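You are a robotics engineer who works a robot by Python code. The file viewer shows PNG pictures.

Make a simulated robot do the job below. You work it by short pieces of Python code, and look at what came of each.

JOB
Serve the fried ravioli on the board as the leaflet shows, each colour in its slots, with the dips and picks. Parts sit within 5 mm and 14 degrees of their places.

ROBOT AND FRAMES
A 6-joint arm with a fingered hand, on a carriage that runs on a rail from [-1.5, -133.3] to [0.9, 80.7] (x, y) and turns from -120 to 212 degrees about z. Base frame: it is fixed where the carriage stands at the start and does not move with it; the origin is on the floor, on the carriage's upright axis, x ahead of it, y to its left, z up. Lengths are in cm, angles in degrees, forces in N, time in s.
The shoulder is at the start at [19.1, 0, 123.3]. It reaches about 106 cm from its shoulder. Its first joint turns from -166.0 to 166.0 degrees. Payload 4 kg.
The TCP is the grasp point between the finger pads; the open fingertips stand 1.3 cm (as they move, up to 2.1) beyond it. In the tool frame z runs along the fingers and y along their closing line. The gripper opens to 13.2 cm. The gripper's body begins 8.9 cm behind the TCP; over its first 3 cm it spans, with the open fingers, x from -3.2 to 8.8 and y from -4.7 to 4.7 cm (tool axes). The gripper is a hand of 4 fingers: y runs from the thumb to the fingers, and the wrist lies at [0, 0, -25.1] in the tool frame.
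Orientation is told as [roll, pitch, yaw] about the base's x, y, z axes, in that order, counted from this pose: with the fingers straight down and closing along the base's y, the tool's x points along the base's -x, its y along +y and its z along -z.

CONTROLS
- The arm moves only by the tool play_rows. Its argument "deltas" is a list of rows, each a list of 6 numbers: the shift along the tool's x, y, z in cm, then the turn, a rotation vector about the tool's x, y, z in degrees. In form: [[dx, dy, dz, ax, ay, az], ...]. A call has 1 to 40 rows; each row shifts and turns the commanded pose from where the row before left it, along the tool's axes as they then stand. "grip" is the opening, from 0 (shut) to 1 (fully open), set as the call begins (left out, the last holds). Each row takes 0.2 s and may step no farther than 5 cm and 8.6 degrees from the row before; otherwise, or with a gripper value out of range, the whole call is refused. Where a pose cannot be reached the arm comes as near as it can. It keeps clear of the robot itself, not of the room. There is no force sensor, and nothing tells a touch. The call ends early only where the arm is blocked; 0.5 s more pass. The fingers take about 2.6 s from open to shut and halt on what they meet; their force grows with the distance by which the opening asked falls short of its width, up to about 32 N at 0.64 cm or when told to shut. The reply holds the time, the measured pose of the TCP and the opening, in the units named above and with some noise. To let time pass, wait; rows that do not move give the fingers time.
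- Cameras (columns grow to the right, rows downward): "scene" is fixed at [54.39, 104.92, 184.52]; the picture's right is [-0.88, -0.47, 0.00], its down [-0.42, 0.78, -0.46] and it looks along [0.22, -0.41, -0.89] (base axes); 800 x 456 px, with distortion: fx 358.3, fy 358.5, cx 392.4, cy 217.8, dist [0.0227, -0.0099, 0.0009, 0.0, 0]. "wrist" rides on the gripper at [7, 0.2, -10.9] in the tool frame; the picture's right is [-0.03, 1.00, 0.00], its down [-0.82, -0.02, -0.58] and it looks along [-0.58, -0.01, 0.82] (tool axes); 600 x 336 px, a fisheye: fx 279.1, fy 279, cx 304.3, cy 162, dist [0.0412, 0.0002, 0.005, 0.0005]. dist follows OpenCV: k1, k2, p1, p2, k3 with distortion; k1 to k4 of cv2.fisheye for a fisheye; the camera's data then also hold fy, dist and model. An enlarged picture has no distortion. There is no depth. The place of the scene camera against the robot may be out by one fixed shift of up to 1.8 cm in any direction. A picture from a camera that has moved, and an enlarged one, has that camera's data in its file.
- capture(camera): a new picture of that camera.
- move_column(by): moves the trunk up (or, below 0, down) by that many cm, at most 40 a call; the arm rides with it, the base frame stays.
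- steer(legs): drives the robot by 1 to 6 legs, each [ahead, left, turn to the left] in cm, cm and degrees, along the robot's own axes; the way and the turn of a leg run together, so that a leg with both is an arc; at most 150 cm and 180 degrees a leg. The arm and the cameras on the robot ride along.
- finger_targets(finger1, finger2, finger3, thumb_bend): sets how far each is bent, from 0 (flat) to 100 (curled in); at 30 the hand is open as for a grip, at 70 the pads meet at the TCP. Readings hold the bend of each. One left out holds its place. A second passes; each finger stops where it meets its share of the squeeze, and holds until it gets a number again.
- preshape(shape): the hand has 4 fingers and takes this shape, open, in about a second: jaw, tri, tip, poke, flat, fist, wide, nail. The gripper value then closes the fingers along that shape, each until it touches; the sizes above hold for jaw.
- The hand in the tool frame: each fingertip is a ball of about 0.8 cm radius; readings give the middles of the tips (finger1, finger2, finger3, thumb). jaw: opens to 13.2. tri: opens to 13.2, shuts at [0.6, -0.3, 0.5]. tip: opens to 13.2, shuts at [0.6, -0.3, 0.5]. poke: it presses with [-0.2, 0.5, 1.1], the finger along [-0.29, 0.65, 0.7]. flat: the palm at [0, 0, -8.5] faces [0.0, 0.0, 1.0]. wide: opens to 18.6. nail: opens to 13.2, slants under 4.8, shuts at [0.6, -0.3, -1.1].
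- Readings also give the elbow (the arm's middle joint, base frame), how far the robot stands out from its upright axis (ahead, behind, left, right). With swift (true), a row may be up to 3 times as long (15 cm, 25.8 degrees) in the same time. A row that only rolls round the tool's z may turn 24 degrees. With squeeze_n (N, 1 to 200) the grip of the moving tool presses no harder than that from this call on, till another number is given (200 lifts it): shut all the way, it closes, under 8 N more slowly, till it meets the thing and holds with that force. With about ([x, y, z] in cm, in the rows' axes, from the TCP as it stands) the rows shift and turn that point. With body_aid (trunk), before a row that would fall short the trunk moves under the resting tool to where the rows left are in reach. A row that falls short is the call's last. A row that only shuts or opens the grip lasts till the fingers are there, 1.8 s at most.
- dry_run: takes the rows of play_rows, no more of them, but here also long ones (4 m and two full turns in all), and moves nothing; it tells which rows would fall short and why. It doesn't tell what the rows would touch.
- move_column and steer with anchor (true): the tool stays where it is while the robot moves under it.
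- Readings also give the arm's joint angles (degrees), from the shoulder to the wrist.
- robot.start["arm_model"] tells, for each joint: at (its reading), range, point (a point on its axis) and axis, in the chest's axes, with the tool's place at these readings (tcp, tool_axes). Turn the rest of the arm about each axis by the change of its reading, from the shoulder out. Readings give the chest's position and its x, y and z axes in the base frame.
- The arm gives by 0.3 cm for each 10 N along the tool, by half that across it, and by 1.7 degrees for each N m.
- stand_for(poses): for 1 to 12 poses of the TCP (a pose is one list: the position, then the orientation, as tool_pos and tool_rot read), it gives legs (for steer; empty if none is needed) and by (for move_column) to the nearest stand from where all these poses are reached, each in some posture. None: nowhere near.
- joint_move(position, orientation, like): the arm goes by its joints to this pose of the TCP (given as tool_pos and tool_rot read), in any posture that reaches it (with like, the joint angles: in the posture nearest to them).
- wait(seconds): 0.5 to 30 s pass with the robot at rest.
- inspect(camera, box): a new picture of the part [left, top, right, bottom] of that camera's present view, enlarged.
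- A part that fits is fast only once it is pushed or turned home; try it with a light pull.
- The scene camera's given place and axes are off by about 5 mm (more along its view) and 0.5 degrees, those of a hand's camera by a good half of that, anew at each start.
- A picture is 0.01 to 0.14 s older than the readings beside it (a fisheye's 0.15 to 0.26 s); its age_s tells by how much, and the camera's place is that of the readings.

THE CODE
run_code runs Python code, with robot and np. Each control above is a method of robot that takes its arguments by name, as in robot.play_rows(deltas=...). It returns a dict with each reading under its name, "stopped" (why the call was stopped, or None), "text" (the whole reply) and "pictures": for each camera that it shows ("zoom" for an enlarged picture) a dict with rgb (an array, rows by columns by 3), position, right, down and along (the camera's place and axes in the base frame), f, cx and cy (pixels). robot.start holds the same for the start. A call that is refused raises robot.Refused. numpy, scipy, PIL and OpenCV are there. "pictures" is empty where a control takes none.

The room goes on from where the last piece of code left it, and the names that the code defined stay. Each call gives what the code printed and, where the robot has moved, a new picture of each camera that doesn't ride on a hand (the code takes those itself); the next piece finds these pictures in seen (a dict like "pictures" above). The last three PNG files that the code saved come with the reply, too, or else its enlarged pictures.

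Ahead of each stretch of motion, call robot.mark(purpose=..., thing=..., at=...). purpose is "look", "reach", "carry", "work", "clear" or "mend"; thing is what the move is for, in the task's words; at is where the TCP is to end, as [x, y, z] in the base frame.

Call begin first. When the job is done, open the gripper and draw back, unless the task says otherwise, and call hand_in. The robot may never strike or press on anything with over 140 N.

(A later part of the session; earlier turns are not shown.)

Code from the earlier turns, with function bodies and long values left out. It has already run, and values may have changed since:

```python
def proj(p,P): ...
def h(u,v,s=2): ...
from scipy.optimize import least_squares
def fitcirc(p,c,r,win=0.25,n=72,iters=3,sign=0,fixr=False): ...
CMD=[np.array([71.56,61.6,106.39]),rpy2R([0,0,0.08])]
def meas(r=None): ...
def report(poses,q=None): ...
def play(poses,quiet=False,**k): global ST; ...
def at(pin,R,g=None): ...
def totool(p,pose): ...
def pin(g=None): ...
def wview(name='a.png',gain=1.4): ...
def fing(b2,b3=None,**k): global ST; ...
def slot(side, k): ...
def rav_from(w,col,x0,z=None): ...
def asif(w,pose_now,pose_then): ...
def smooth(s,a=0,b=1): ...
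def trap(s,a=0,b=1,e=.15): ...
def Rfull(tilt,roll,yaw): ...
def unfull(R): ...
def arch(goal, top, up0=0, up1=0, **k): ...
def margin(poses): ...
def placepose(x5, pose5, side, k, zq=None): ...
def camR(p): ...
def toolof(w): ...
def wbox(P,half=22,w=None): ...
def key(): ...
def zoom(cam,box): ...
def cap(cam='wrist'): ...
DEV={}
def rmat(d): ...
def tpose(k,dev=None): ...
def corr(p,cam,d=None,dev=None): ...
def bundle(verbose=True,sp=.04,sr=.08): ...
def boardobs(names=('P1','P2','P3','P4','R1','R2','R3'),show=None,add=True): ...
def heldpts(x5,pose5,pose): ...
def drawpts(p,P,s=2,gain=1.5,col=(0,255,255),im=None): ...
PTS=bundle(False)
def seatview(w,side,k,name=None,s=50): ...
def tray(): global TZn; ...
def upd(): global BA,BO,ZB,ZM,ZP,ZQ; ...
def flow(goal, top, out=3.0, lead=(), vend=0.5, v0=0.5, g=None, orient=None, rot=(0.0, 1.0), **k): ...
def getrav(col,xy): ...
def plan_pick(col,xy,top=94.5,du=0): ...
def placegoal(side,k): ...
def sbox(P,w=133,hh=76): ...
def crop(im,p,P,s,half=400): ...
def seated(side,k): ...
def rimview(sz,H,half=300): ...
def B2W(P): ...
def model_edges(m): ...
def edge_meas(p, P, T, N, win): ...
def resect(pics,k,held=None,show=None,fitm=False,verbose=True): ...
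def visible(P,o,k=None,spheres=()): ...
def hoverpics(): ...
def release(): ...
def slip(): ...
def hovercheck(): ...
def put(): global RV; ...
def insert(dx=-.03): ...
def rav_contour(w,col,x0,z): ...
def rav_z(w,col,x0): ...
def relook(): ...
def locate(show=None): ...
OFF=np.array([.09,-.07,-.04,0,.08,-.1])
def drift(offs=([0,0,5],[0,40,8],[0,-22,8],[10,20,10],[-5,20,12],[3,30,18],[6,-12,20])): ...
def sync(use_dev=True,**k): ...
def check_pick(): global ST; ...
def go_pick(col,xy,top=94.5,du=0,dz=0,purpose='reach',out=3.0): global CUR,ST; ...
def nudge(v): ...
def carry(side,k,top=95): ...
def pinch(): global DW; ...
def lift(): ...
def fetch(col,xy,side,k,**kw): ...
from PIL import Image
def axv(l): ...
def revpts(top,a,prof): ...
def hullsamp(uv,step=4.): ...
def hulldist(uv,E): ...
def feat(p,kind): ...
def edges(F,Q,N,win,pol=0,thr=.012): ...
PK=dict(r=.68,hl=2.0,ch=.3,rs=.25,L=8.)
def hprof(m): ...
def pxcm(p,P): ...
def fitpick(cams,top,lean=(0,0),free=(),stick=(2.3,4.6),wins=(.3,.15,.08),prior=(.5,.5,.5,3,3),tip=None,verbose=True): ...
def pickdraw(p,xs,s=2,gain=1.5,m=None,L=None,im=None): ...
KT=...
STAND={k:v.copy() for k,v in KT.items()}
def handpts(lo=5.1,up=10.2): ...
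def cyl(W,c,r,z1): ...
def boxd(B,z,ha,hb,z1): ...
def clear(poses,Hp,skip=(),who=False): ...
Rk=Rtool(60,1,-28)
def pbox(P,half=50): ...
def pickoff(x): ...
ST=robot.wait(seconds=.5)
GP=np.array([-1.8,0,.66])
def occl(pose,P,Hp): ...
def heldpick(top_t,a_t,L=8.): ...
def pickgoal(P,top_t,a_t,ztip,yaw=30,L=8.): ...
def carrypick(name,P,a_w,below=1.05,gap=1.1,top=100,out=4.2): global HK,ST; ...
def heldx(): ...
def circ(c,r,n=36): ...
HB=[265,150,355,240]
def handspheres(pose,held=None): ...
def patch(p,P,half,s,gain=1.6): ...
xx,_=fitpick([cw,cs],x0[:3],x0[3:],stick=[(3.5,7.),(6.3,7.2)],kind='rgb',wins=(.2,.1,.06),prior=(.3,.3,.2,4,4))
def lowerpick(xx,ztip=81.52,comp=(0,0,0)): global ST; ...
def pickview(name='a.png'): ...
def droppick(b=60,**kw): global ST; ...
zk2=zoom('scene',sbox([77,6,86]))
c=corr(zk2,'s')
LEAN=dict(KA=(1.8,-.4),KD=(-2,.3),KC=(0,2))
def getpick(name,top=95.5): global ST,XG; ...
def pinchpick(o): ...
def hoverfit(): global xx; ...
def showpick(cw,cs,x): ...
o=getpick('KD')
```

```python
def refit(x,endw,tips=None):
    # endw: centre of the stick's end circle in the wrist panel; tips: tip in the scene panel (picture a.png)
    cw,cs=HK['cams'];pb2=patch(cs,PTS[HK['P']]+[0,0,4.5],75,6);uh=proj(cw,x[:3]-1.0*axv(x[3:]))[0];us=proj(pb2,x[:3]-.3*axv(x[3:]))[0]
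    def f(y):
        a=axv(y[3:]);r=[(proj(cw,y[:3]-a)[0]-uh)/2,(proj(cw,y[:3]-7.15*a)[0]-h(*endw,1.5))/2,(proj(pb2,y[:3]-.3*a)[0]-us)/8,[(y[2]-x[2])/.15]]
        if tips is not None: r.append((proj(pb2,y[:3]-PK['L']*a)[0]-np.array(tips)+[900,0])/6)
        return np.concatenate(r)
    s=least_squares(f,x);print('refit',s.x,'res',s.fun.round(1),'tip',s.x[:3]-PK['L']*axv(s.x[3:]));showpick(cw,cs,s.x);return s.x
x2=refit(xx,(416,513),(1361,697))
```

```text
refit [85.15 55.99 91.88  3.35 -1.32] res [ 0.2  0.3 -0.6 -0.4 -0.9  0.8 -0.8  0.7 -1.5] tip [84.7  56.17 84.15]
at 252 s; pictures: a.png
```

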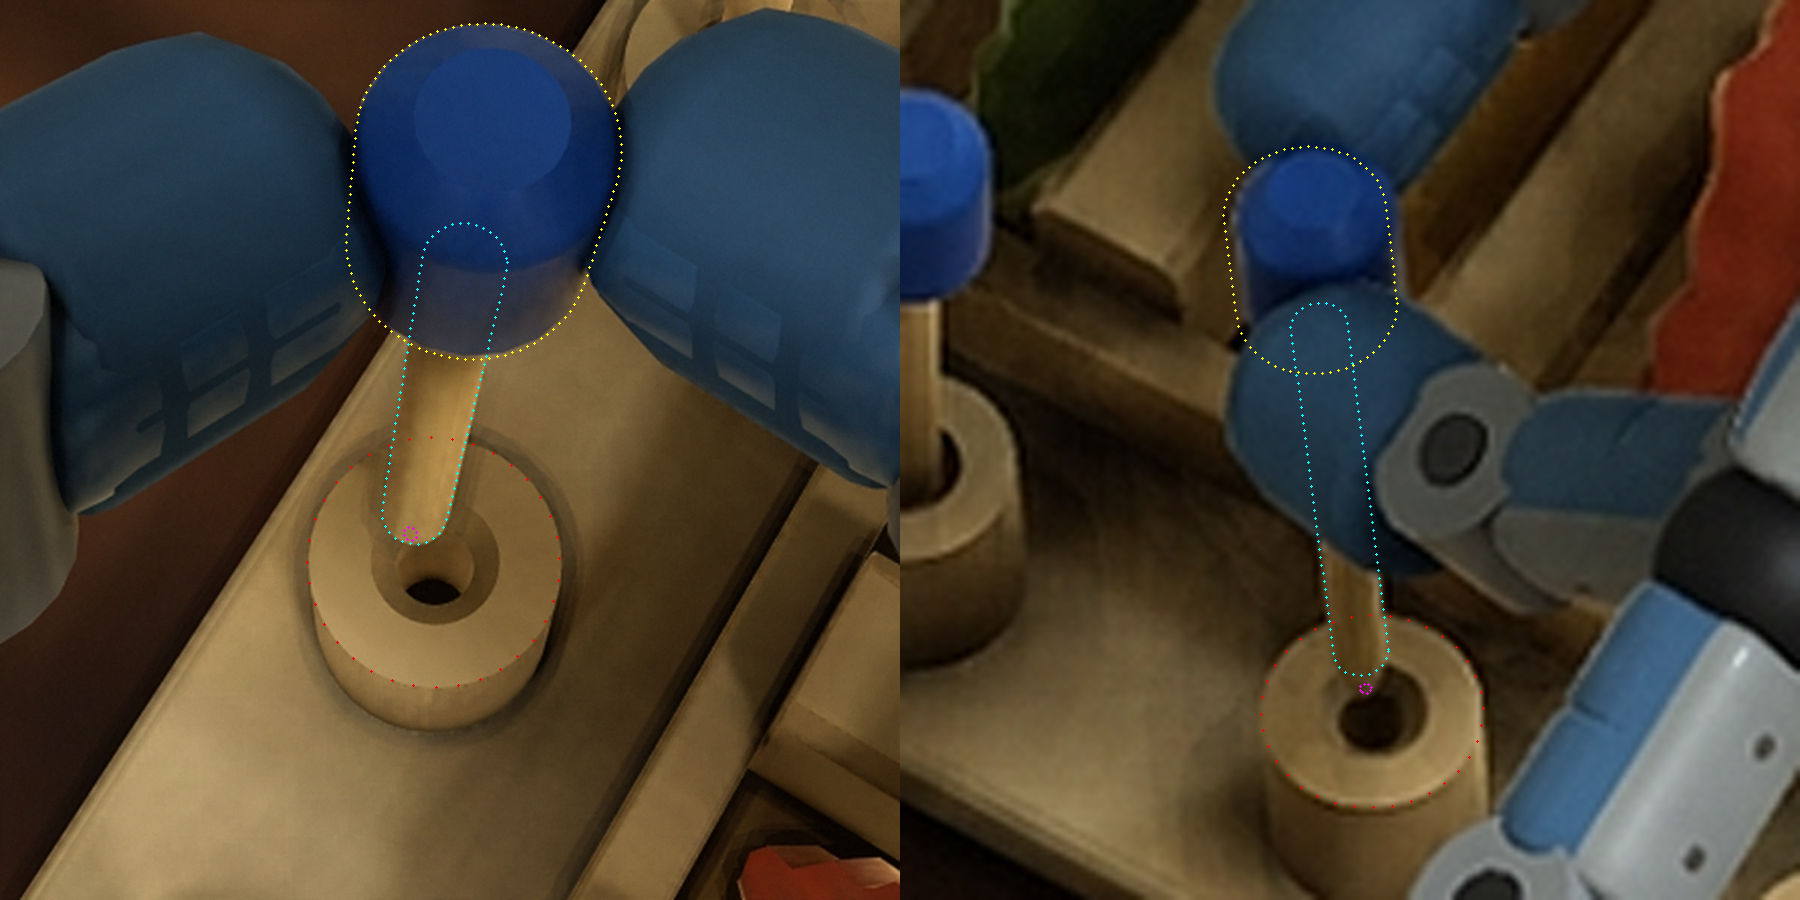

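```python
def fromends(top,tip):
    a=np.array(top)-tip;a/=np.linalg.norm(a);return np.r_[np.array(tip)+PK['L']*a,np.degrees(np.arctan(a[:2]/a[2]))]
lowerpick(fromends([85.06,55.95,91.9],np.array([84.71,56.17,84.15])),ztip=81.5,comp=np.array([.03,.02,0]));pickview()
```

```text
tip off [-0.08  0.17  0.75] lean [ 2.59 -1.63]
t 254.1 pos [84.81 56.18 90.25] err [ 0.05 -0.12 -0.17] rot err [-0.2   0.2  -0.23] bend [2.0, 65.0, 68.0, 0.0] J [27.3, 62.8, 0.0, 104.9, -61.8, -52.8, 98.2]
resect 57 [ 0.09 -0.03  0.21  0.04  0.25 -0.12] sd [0.03 0.03 0.04] n 150 med 0.007 {}
expected [84.74 55.87 89.48  0.   -0.  ]
at 254 s; pictures: scene, a.png
```

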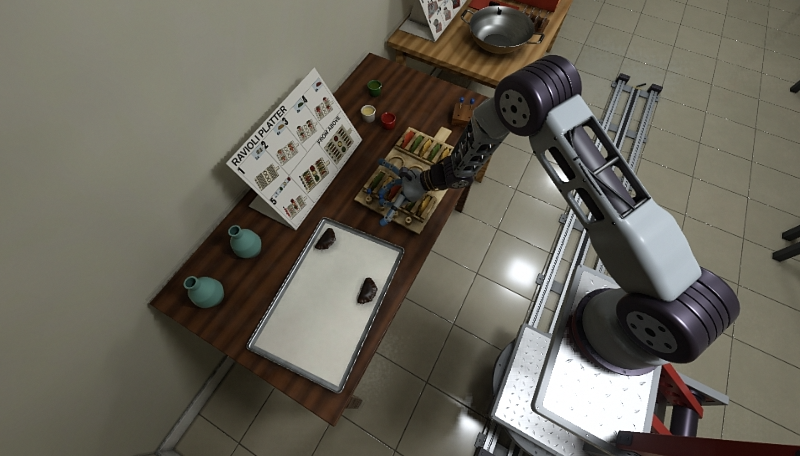

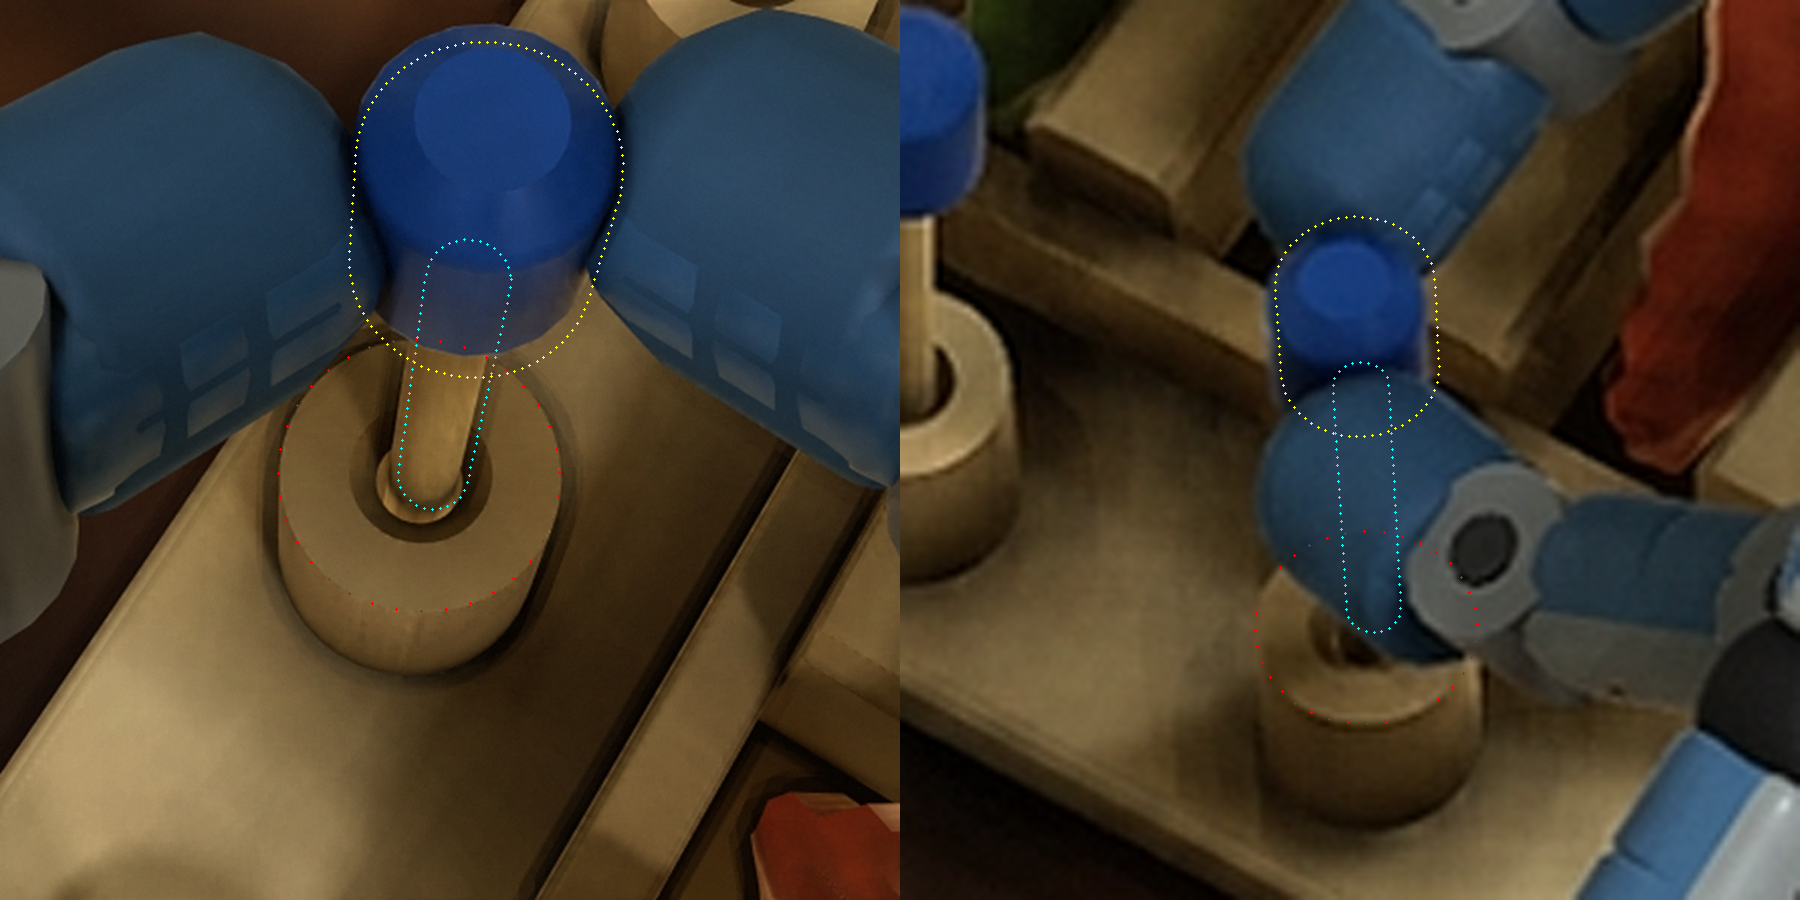

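```python
droppick()
```

```text
t 255.4 [2.0, 61.0, 61.0, 0.0] [[-1.8, 2.43, 0.5], [-1.8, -2.31, 0.51]] [84.8, 56.18, 90.27] None
resect 57 [ 0.08 -0.01  0.11 -0.07  0.41 -0.14] sd [0.03 0.03 0.03] n 157 med 0.011 {}
pick [84.79 55.93 89.17] lean [-0.37 -0.13] {} n 112 med 0.008
post [84.76 55.98 83.4 ]
at 255 s; pictures: scene, a.png
```

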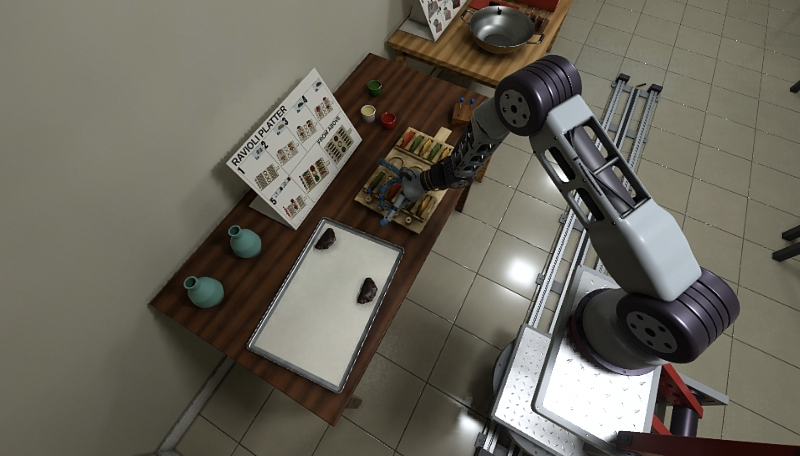

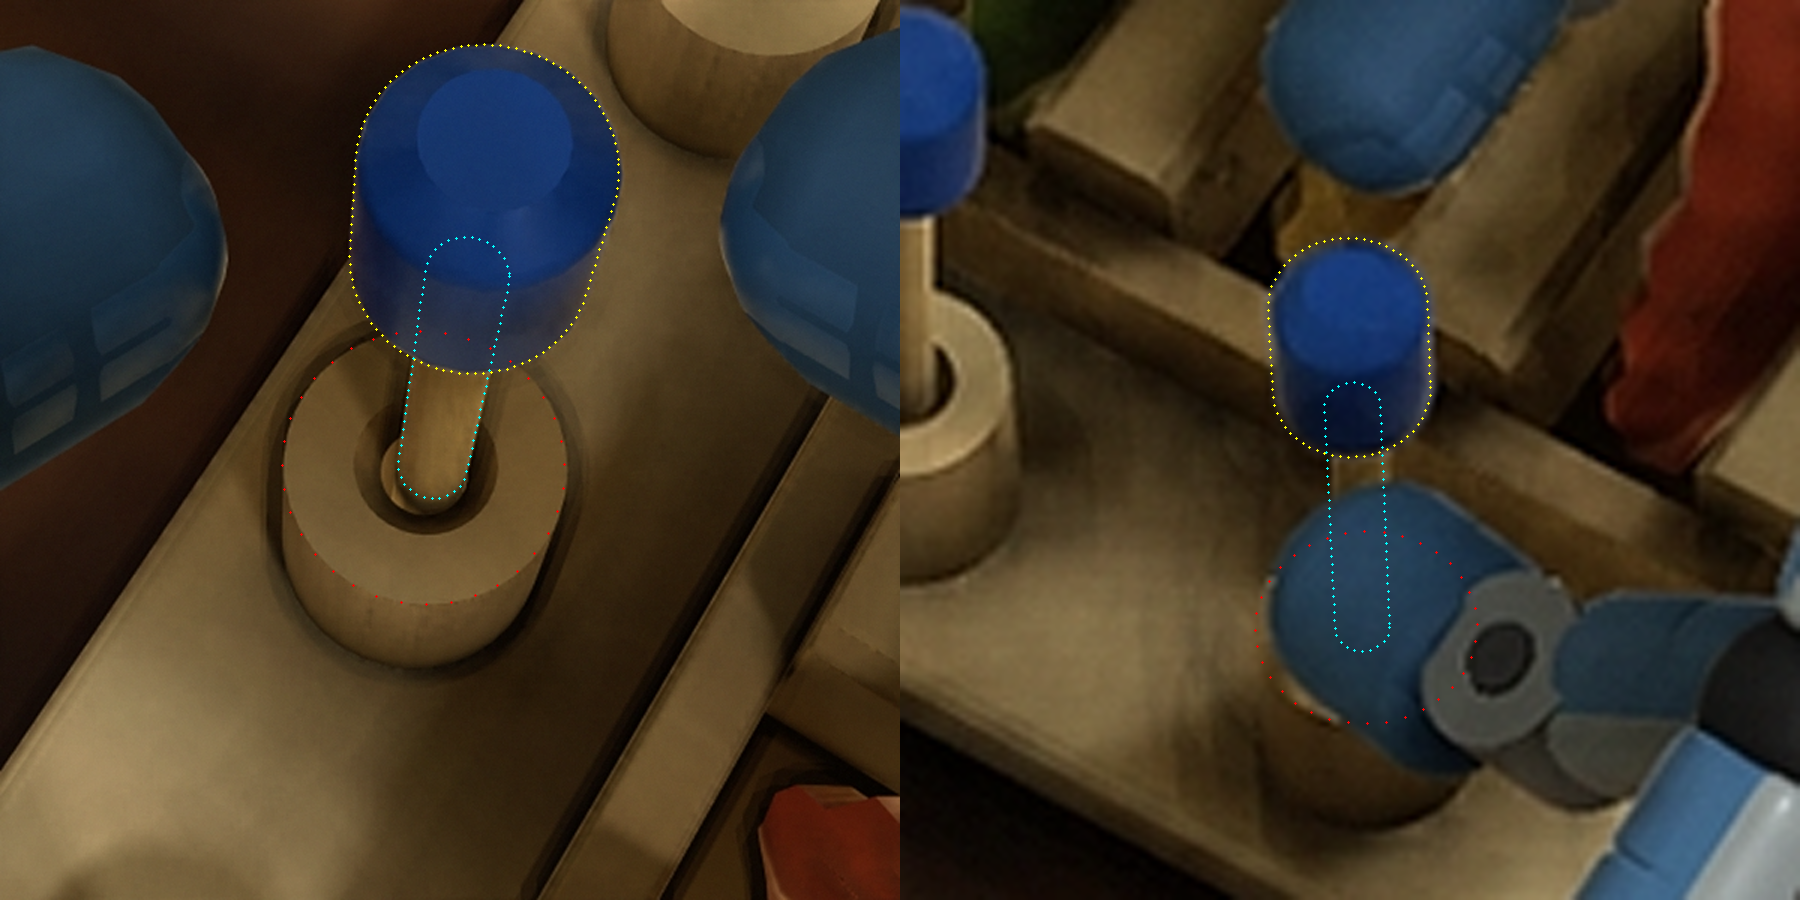

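```python
_sync=sync
def sync(use_dev=False,**k): _sync(use_dev=use_dev,**k)
o=getpick('KA');assert abs(o[0])<.5 and abs(o[1])<.6 and .7<o[2]<1.3
pinchpick(o);carrypick('KA','P2',axv([2.2,-.5]),below=o[2],gap=.8,top=99);hoverfit()
```

```text
sync [-0.06  0.01 -0.02 -0.35 -0.03 -0.01] [ 0.08 -0.01  0.11 -0.07  0.41 -0.14] -> [-0.06  0.01 -0.02 -0.35 -0.03 -0.01]
20 rows; jmin [ 27.  55.  69. -63. -53.  98.] jmax [ 57.  75. 110. -51. -31. 123.] max step [3. 3. 4. 4. 3. 3.] err 0.0
kP3:0.6 kP3:1.5 kP3:3.1 kP3:5.2 rav1:7.9 rav1:8.4 rav1:10.0 rav-1:9.0 rav-1:8.8 rav-1:8.5 rav-1:8.3 rav-1:8.9 KC:8.7 KC:6.1 KA:3.6 KA:2.4 KA:1.5 KA:0.8 KA:0.8 KA:0.8
t 259.8 pos [76.17  3.67 89.55] err [ 0.09 -0.06  0.09] rot err [ 0.19  0.24 -0.01] bend [2.0, 60.0, 60.0, 0.0] J [56.5, 75.1, 0.0, 69.2, -52.1, -31.5, 122.3]
pick [75.56  3.92 88.59] lean [-0.69  0.98] {} n 63 med 0.003
fwd,left,below top [-0.2  -0.09  1.02]
t 261.5 [2.0, 66.0, 67.0, 0.0] [[-1.84, 1.43, 0.76], [-1.74, -1.29, 0.65]] [76.17, 3.66, 89.53] None
20 rows; jmin [ 31.  50.  70. -68. -59.  99.] jmax [ 57.  74. 116. -52. -31. 123.] max step [3. 4. 6. 4. 4. 2.] err 0.001
block:-2.1 block:-0.5 block:2.8 KC:3.7 block:6.1 block:8.3 rav-1:7.7 rav-1:6.0 rav-1:5.8 rav-1:6.0 rav-1:7.5 rav1:9.3 rav1:6.7 rav1:5.1 rav1:4.3 rav1:3.9 rav1:3.9 P2:2.5 P2:1.4 P2:0.8
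hand 1.626408874291562
t 265.9 pos [80.06 56.25 93.07] err [ 0.06 -0.08 -0.01] rot err [ 0.24 -0.02 -0.41] bend [2.0, 66.0, 67.0, 0.0] J [31.3, 59.5, 0.0, 112.3, -65.5, -58.6, 99.4]
resect 59 [ 0.07 -0.07  0.05  0.15  0.02 -0.22] sd [0.03 0.05 0.03] n 157 med 0.011 {}
reading [-0.04 -0.01  0.06] drift [ 0.04 -0.05 -0.   -0.01 -0.07 -0.02]
post (array([79.76, 56.22, 83.4 ]), np.float64(1.002185899399403)) [79.77 56.22 83.4 ]
pick [79.74 55.97 92.17] lean [-0.95 -1.35] {} n 121 med 0.008
at 266 s; pictures: scene, b.png, a.png
```

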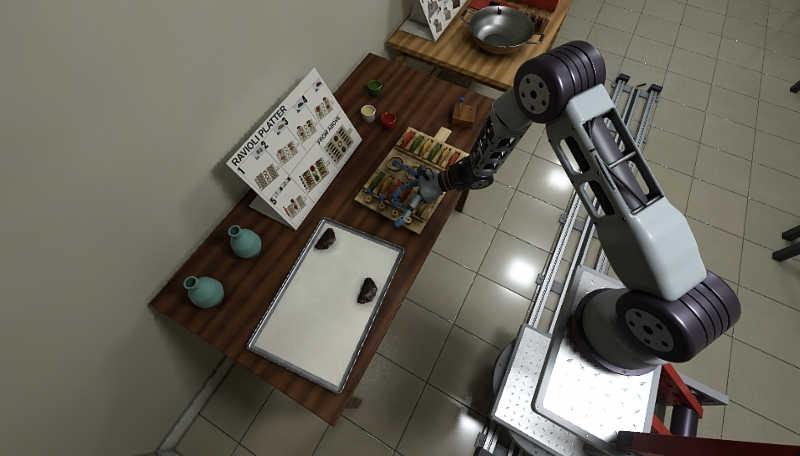

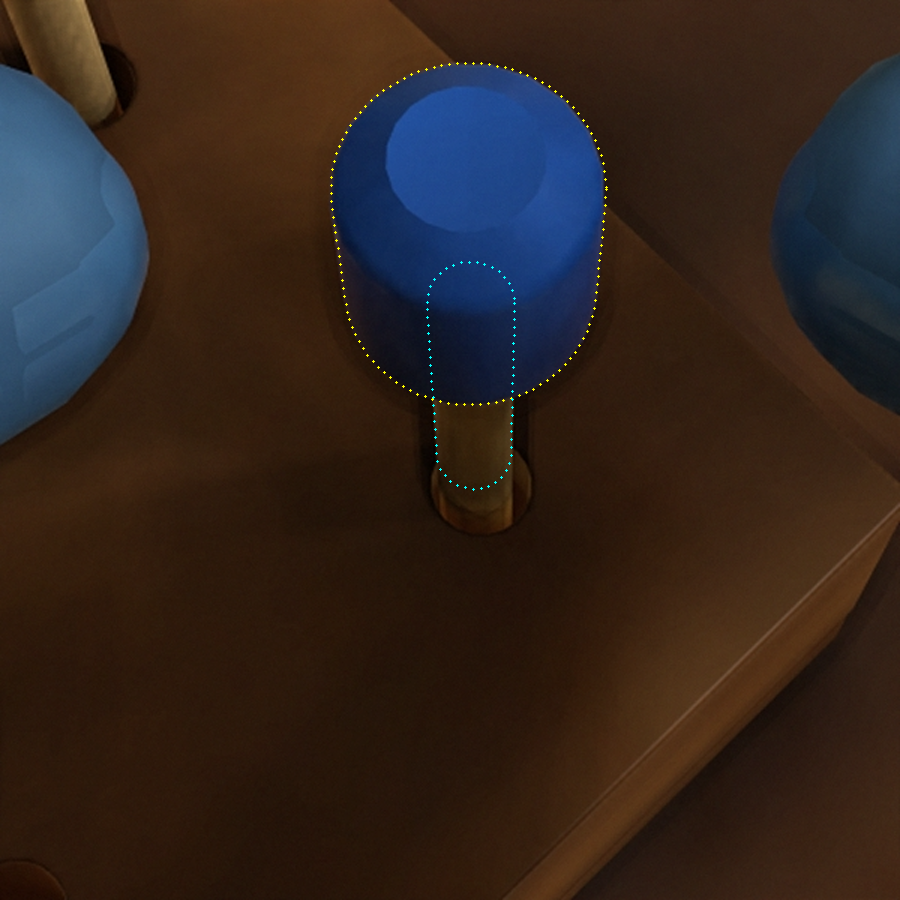

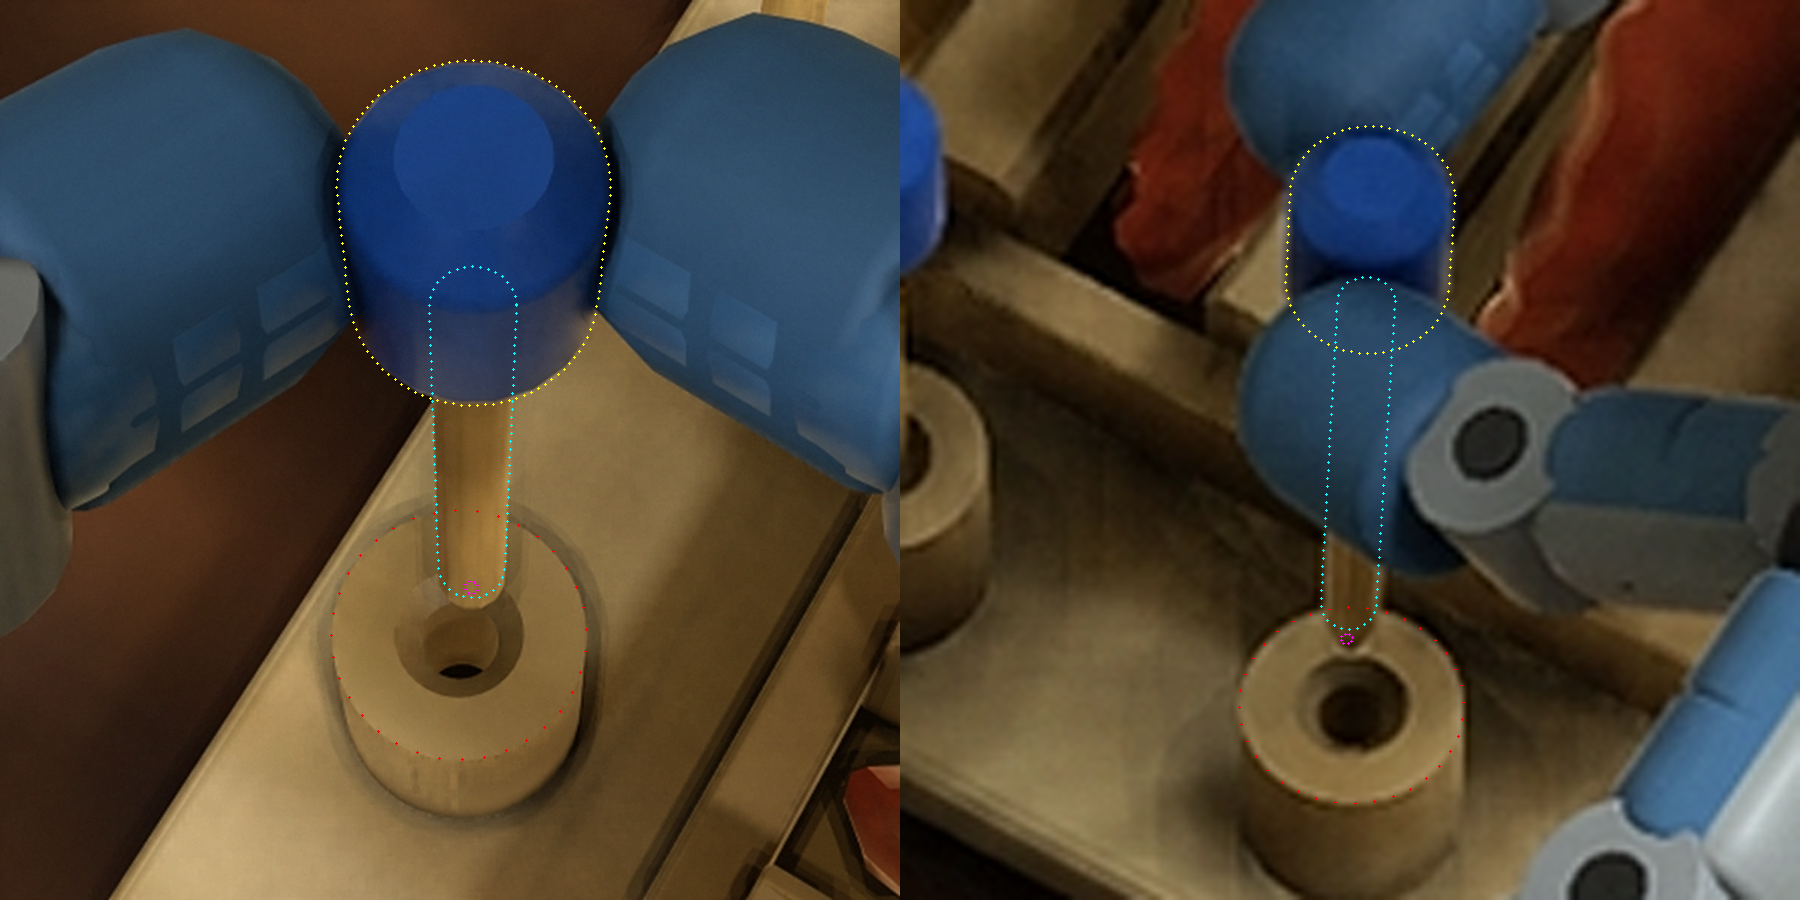

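```python
x2=refit(xx,(472,576),(1353,648));lowerpick(x2,ztip=81.45);pickview()
```

```text
refit [79.77 55.98 92.11 -0.21 -1.  ] res [ 0.1  0.2 -0.4 -0.1 -0.5  0.5 -0.4  0.2 -1. ] tip [79.8  56.12 84.36]
tip off [ 0.03 -0.1   0.96] lean [-0.21 -1.  ]
t 268.2 pos [80.06 56.48 90.12] err [ 0.06 -0.11 -0.05] rot err [ 0.23  0.13 -0.23] bend [2.0, 66.0, 67.0, 0.0] J [30.7, 62.8, 0.0, 110.9, -63.6, -58.5, 96.5]
resect 60 [ 0.04 -0.01  0.08  0.13  0.13 -0.26] sd [0.02 0.03 0.03] n 167 med 0.006 {}
expected [79.74 56.28 89.23 -0.   -0.  ]
at 268 s; pictures: scene, a.png
```

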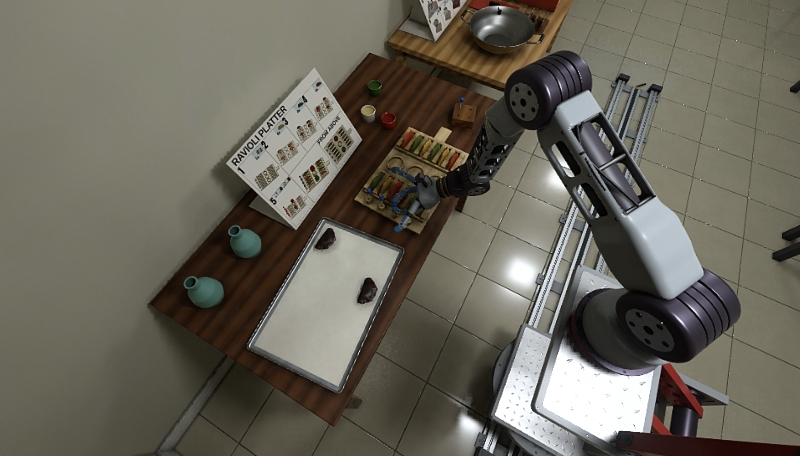

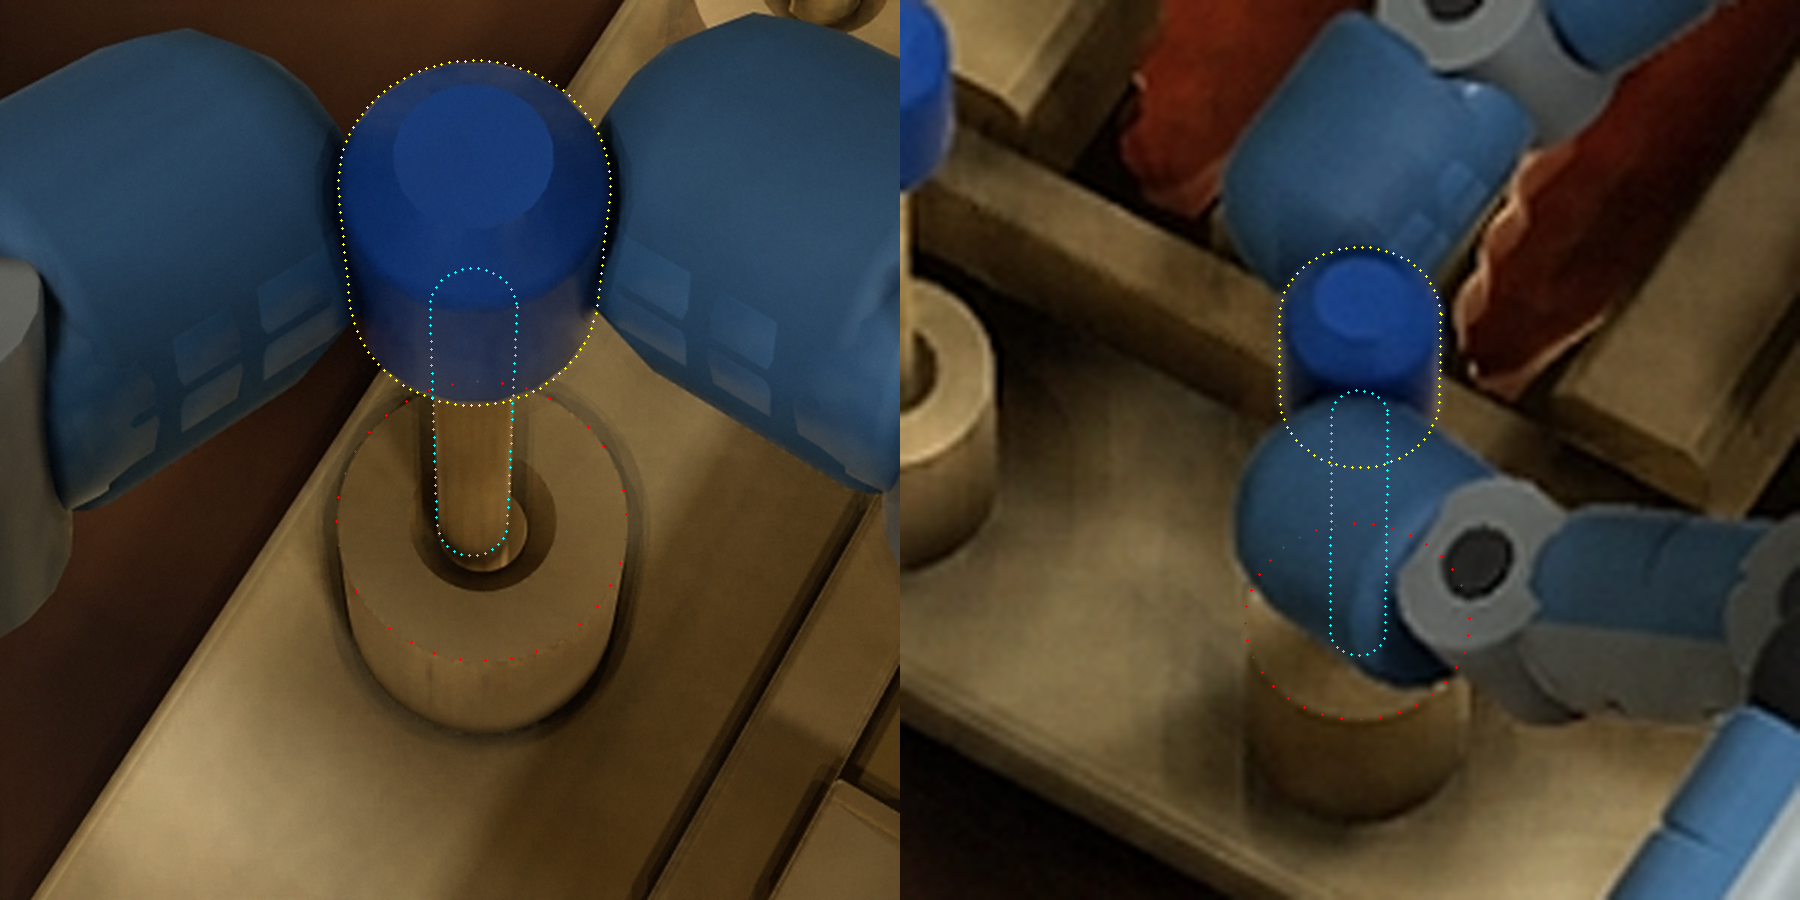

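```python
droppick();assert abs(STAND['kP2'][2]-89.15)<.15 and np.linalg.norm(STAND['kP2'][:2]-PTS['P2'][:2])<.6
Image.open('a.png').save('c.png')
o=getpick('KC');assert abs(o[0])<.5 and abs(o[1])<.6 and .7<o[2]<1.3
pinchpick(o);carrypick('KC','P1',axv([0.3,2]),below=o[2],gap=.8,top=98.5);hoverfit()
```

```text
t 269.5 [2.0, 61.0, 61.0, 0.0] [[-1.76, 2.31, 0.6], [-1.81, -2.33, 0.43]] [80.06, 56.49, 90.15] None
resect 60 [ 0.05 -0.01  0.08  0.1   0.16 -0.27] sd [0.02 0.03 0.03] n 175 med 0.007 {}
pick [80.06 56.   89.19] lean [ 0.41 -2.52] {} n 116 med 0.006
post [79.77 56.22 83.4 ]
sync [ 0.04 -0.03 -0.02  0.03  0.03 -0.04] [ 0.05 -0.01  0.08  0.1   0.16 -0.27] -> [ 0.04 -0.03 -0.02  0.03  0.03 -0.04]
20 rows; jmin [ 31.  54.  66. -65. -58.  97.] jmax [ 53.  76. 115. -49. -29. 123.] max step [2. 3. 5. 5. 4. 3.] err 0.001
kP2:0.3 kP2:0.9 kP2:2.8 kP2:4.6 kP2:7.4 rav1:8.3 rav1:9.7 rav-1:9.1 rav-1:8.7 rav-1:8.6 rav-1:8.4 rav-1:8.7 KC:8.9 KC:5.9 KC:3.6 KC:2.4 KC:1.4 KC:0.8 KC:0.7 KC:0.7
Traceback (most recent call last):
  File "code105", line 3, in <module>
    o=getpick('KC');assert abs(o[0])<.5 and abs(o[1])<.6 and .7<o[2]<1.3
  File "code98", line 7, in getpick
    assert m[2:-4].min()>1.2 and m.min()>.3 and Q[:,7].max()<.05 and np.abs(np.diff(Q[:,:7],axis=0)).max()<20
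           ^^^^^^^^^^^^^^^^^^^^^^^^^^^^^^^^^^^^^^^^^^^^^^^^^^^^^^^^^^^^^^^^^^^^^^^^^^^^^^^^^^^^^^^^^^^^^^^^^^
AssertionError
at 269 s; pictures: scene, a.png, c.png
```

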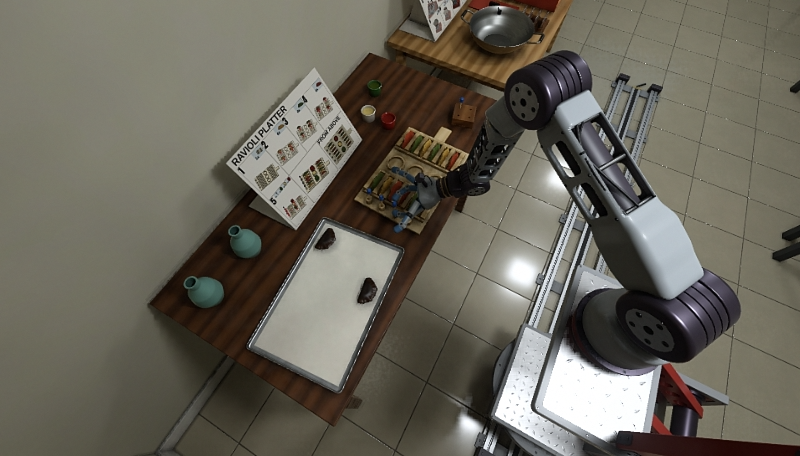

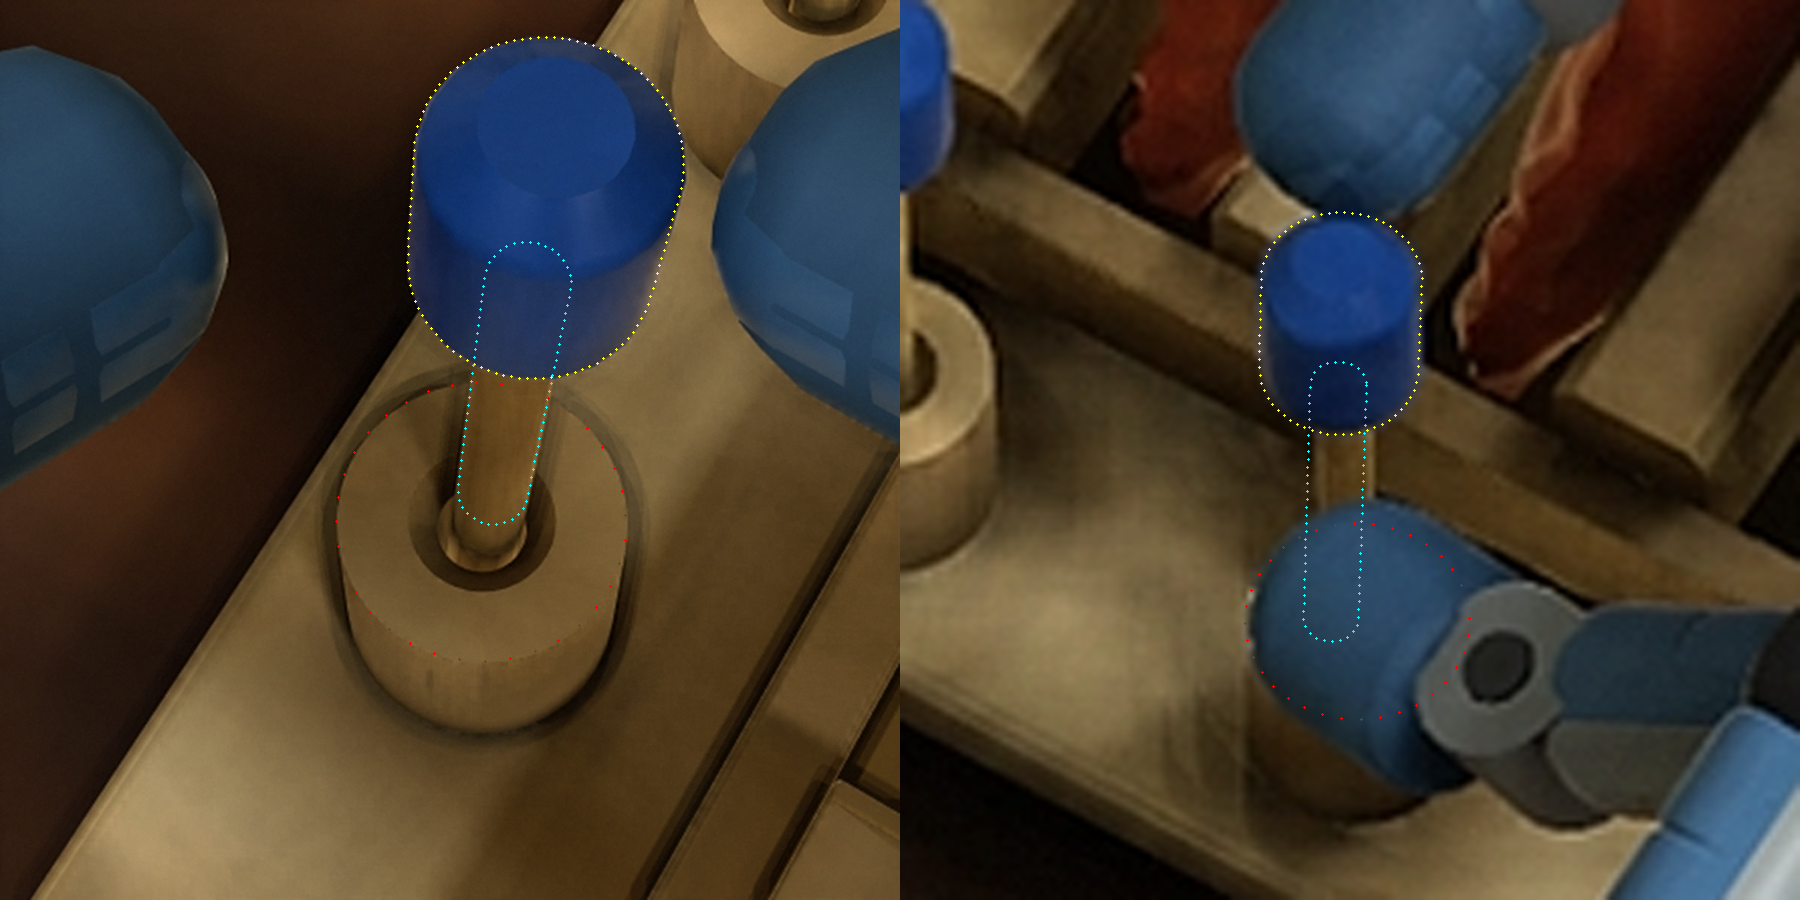

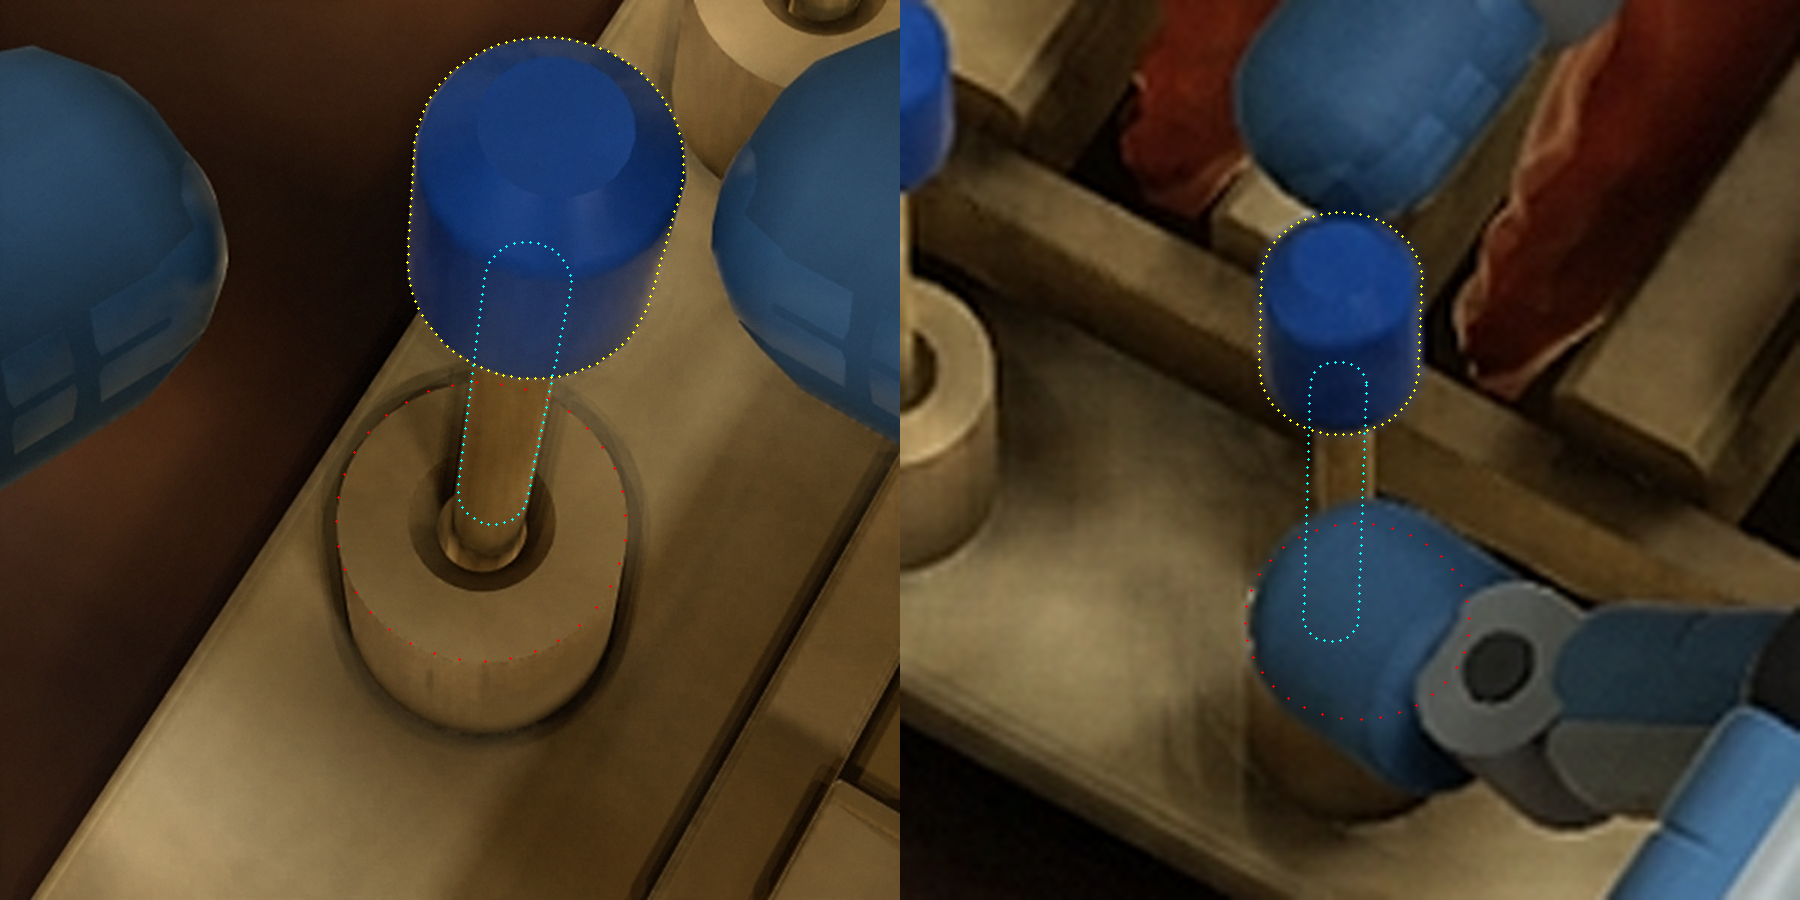

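```python
def getpick(name,top=95.5,side=0):
    global ST,XG
    sync();a=axv(LEAN[name]);path=flow(at(KT[name]-1.03*a,Rk,GP),top,out=2.5,lead=[[0,0,2.6]],vend=.45,g=GP,rot=(.05,.92))
    for i,u in enumerate([.8,1,1,.7,.3]): path[i]=(path[i][0]+side*u*CMD[1][:,1],path[i][1])
    Q=report(path);m=clear(path,handpts(2.3),who=True)
    assert m[2:-4].min()>1.2 and m.min()>.3 and Q[:,7].max()<.05 and np.abs(np.diff(Q[:,:7],axis=0)).max()<20
    robot.mark(purpose='reach',thing='pick',at=list(np.round(path[-1][0],1)));play(path);ST=robot.wait(seconds=.5)
    c=corr(zoom('wrist',HB),'w');XG=fitpick([c],KT[name],LEAN[name],stick=(2.2,4.5),prior=(.5,.5,.05,1,1))[0];o=pickoff(XG);print('fwd,left,below top',o)
    Image.fromarray(pickdraw(c,[XG],1.5,L=4.9)).save('b.png');return o
sd=float((STAND['kP2']-pin(GP))@CMD[1][:,1]);print(sd)
o=getpick('KC',side=.8*sd);assert abs(o[0])<.5 and abs(o[1])<.6 and .7<o[2]<1.3
pinchpick(o);carrypick('KC','P1',axv([0.3,2]),below=o[2],gap=.8,top=98.5);hoverfit()
```

```text
0.49707067373756464
sync [ 0.02 -0.01  0.01 -0.06 -0.05  0.04] None -> [ 0.02 -0.01  0.01 -0.06 -0.05  0.04]
20 rows; jmin [ 31.  54.  66. -65. -58.  97.] jmax [ 53.  76. 114. -49. -29. 123.] max step [2. 3. 5. 5. 4. 3.] err 0.001
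kP2:0.6 kP2:1.2 kP2:2.8 kP2:4.7 kP2:7.4 rav1:8.3 rav1:9.7 rav-1:9.1 rav-1:8.7 rav-1:8.6 rav-1:8.4 rav-1:8.7 KC:8.9 KC:5.9 KC:3.6 KC:2.4 KC:1.4 KC:0.8 KC:0.7 KC:0.7
t 273.9 pos [79.8   4.92 89.5 ] err [ 0.06 -0.01  0.04] rot err [-0.08  0.27 -0.15] bend [2.0, 60.0, 60.0, 0.0] J [53.3, 76.2, 0.0, 66.4, -48.8, -28.9, 121.6]
pick [79.27  5.05 88.63] lean [-1.89  2.03] {} n 63 med 0.003
fwd,left,below top [-0.09 -0.13  1.06]
t 275.7 [2.0, 66.0, 66.0, 0.0] [[-1.78, 1.32, 0.66], [-1.86, -1.4, 0.71]] [79.77, 4.9, 89.49] None
20 rows; jmin [ 34.  48.  67. -69. -58.  96.] jmax [ 53.  75. 122. -50. -28. 124.] max step [2. 4. 7. 4. 4. 2.] err 0.001
block:-2.2 block:-0.6 block:2.7 block:4.5 block:5.8 block:8.1 rav-1:6.9 rav-1:5.3 rav-1:5.4 rav-1:5.7 rav-1:7.5 rav1:8.6 rav1:6.2 rav1:4.7 rav1:4.0 rav1:3.7 rav1:3.8 P1:2.5 P1:1.4 P1:0.8
hand 3.704371812224235
t 280.1 pos [75.16 56.53 93.  ] err [ 0.06 -0.04 -0.02] rot err [-0.14  0.24 -0.11] bend [2.0, 67.0, 66.0, 0.0] J [33.7, 56.8, 0.0, 119.3, -66.9, -57.6, 96.4]
resect 63 [ 0.03  0.02 -0.06  0.01 -0.21  0.05] sd [0.04 0.04 0.05] n 126 med 0.014 {}
reading [-0.05  0.02  0.02] drift [-0.    0.02  0.02  0.06 -0.   -0.04]
post (array([74.77, 56.43, 83.41]), np.float64(0.9967485711546533)) [74.77 56.45 83.41]
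pick [74.85 56.58 92.07] lean [-0.15  0.89] {} n 120 med 0.010
at 281 s; pictures: scene, b.png, a.png
```

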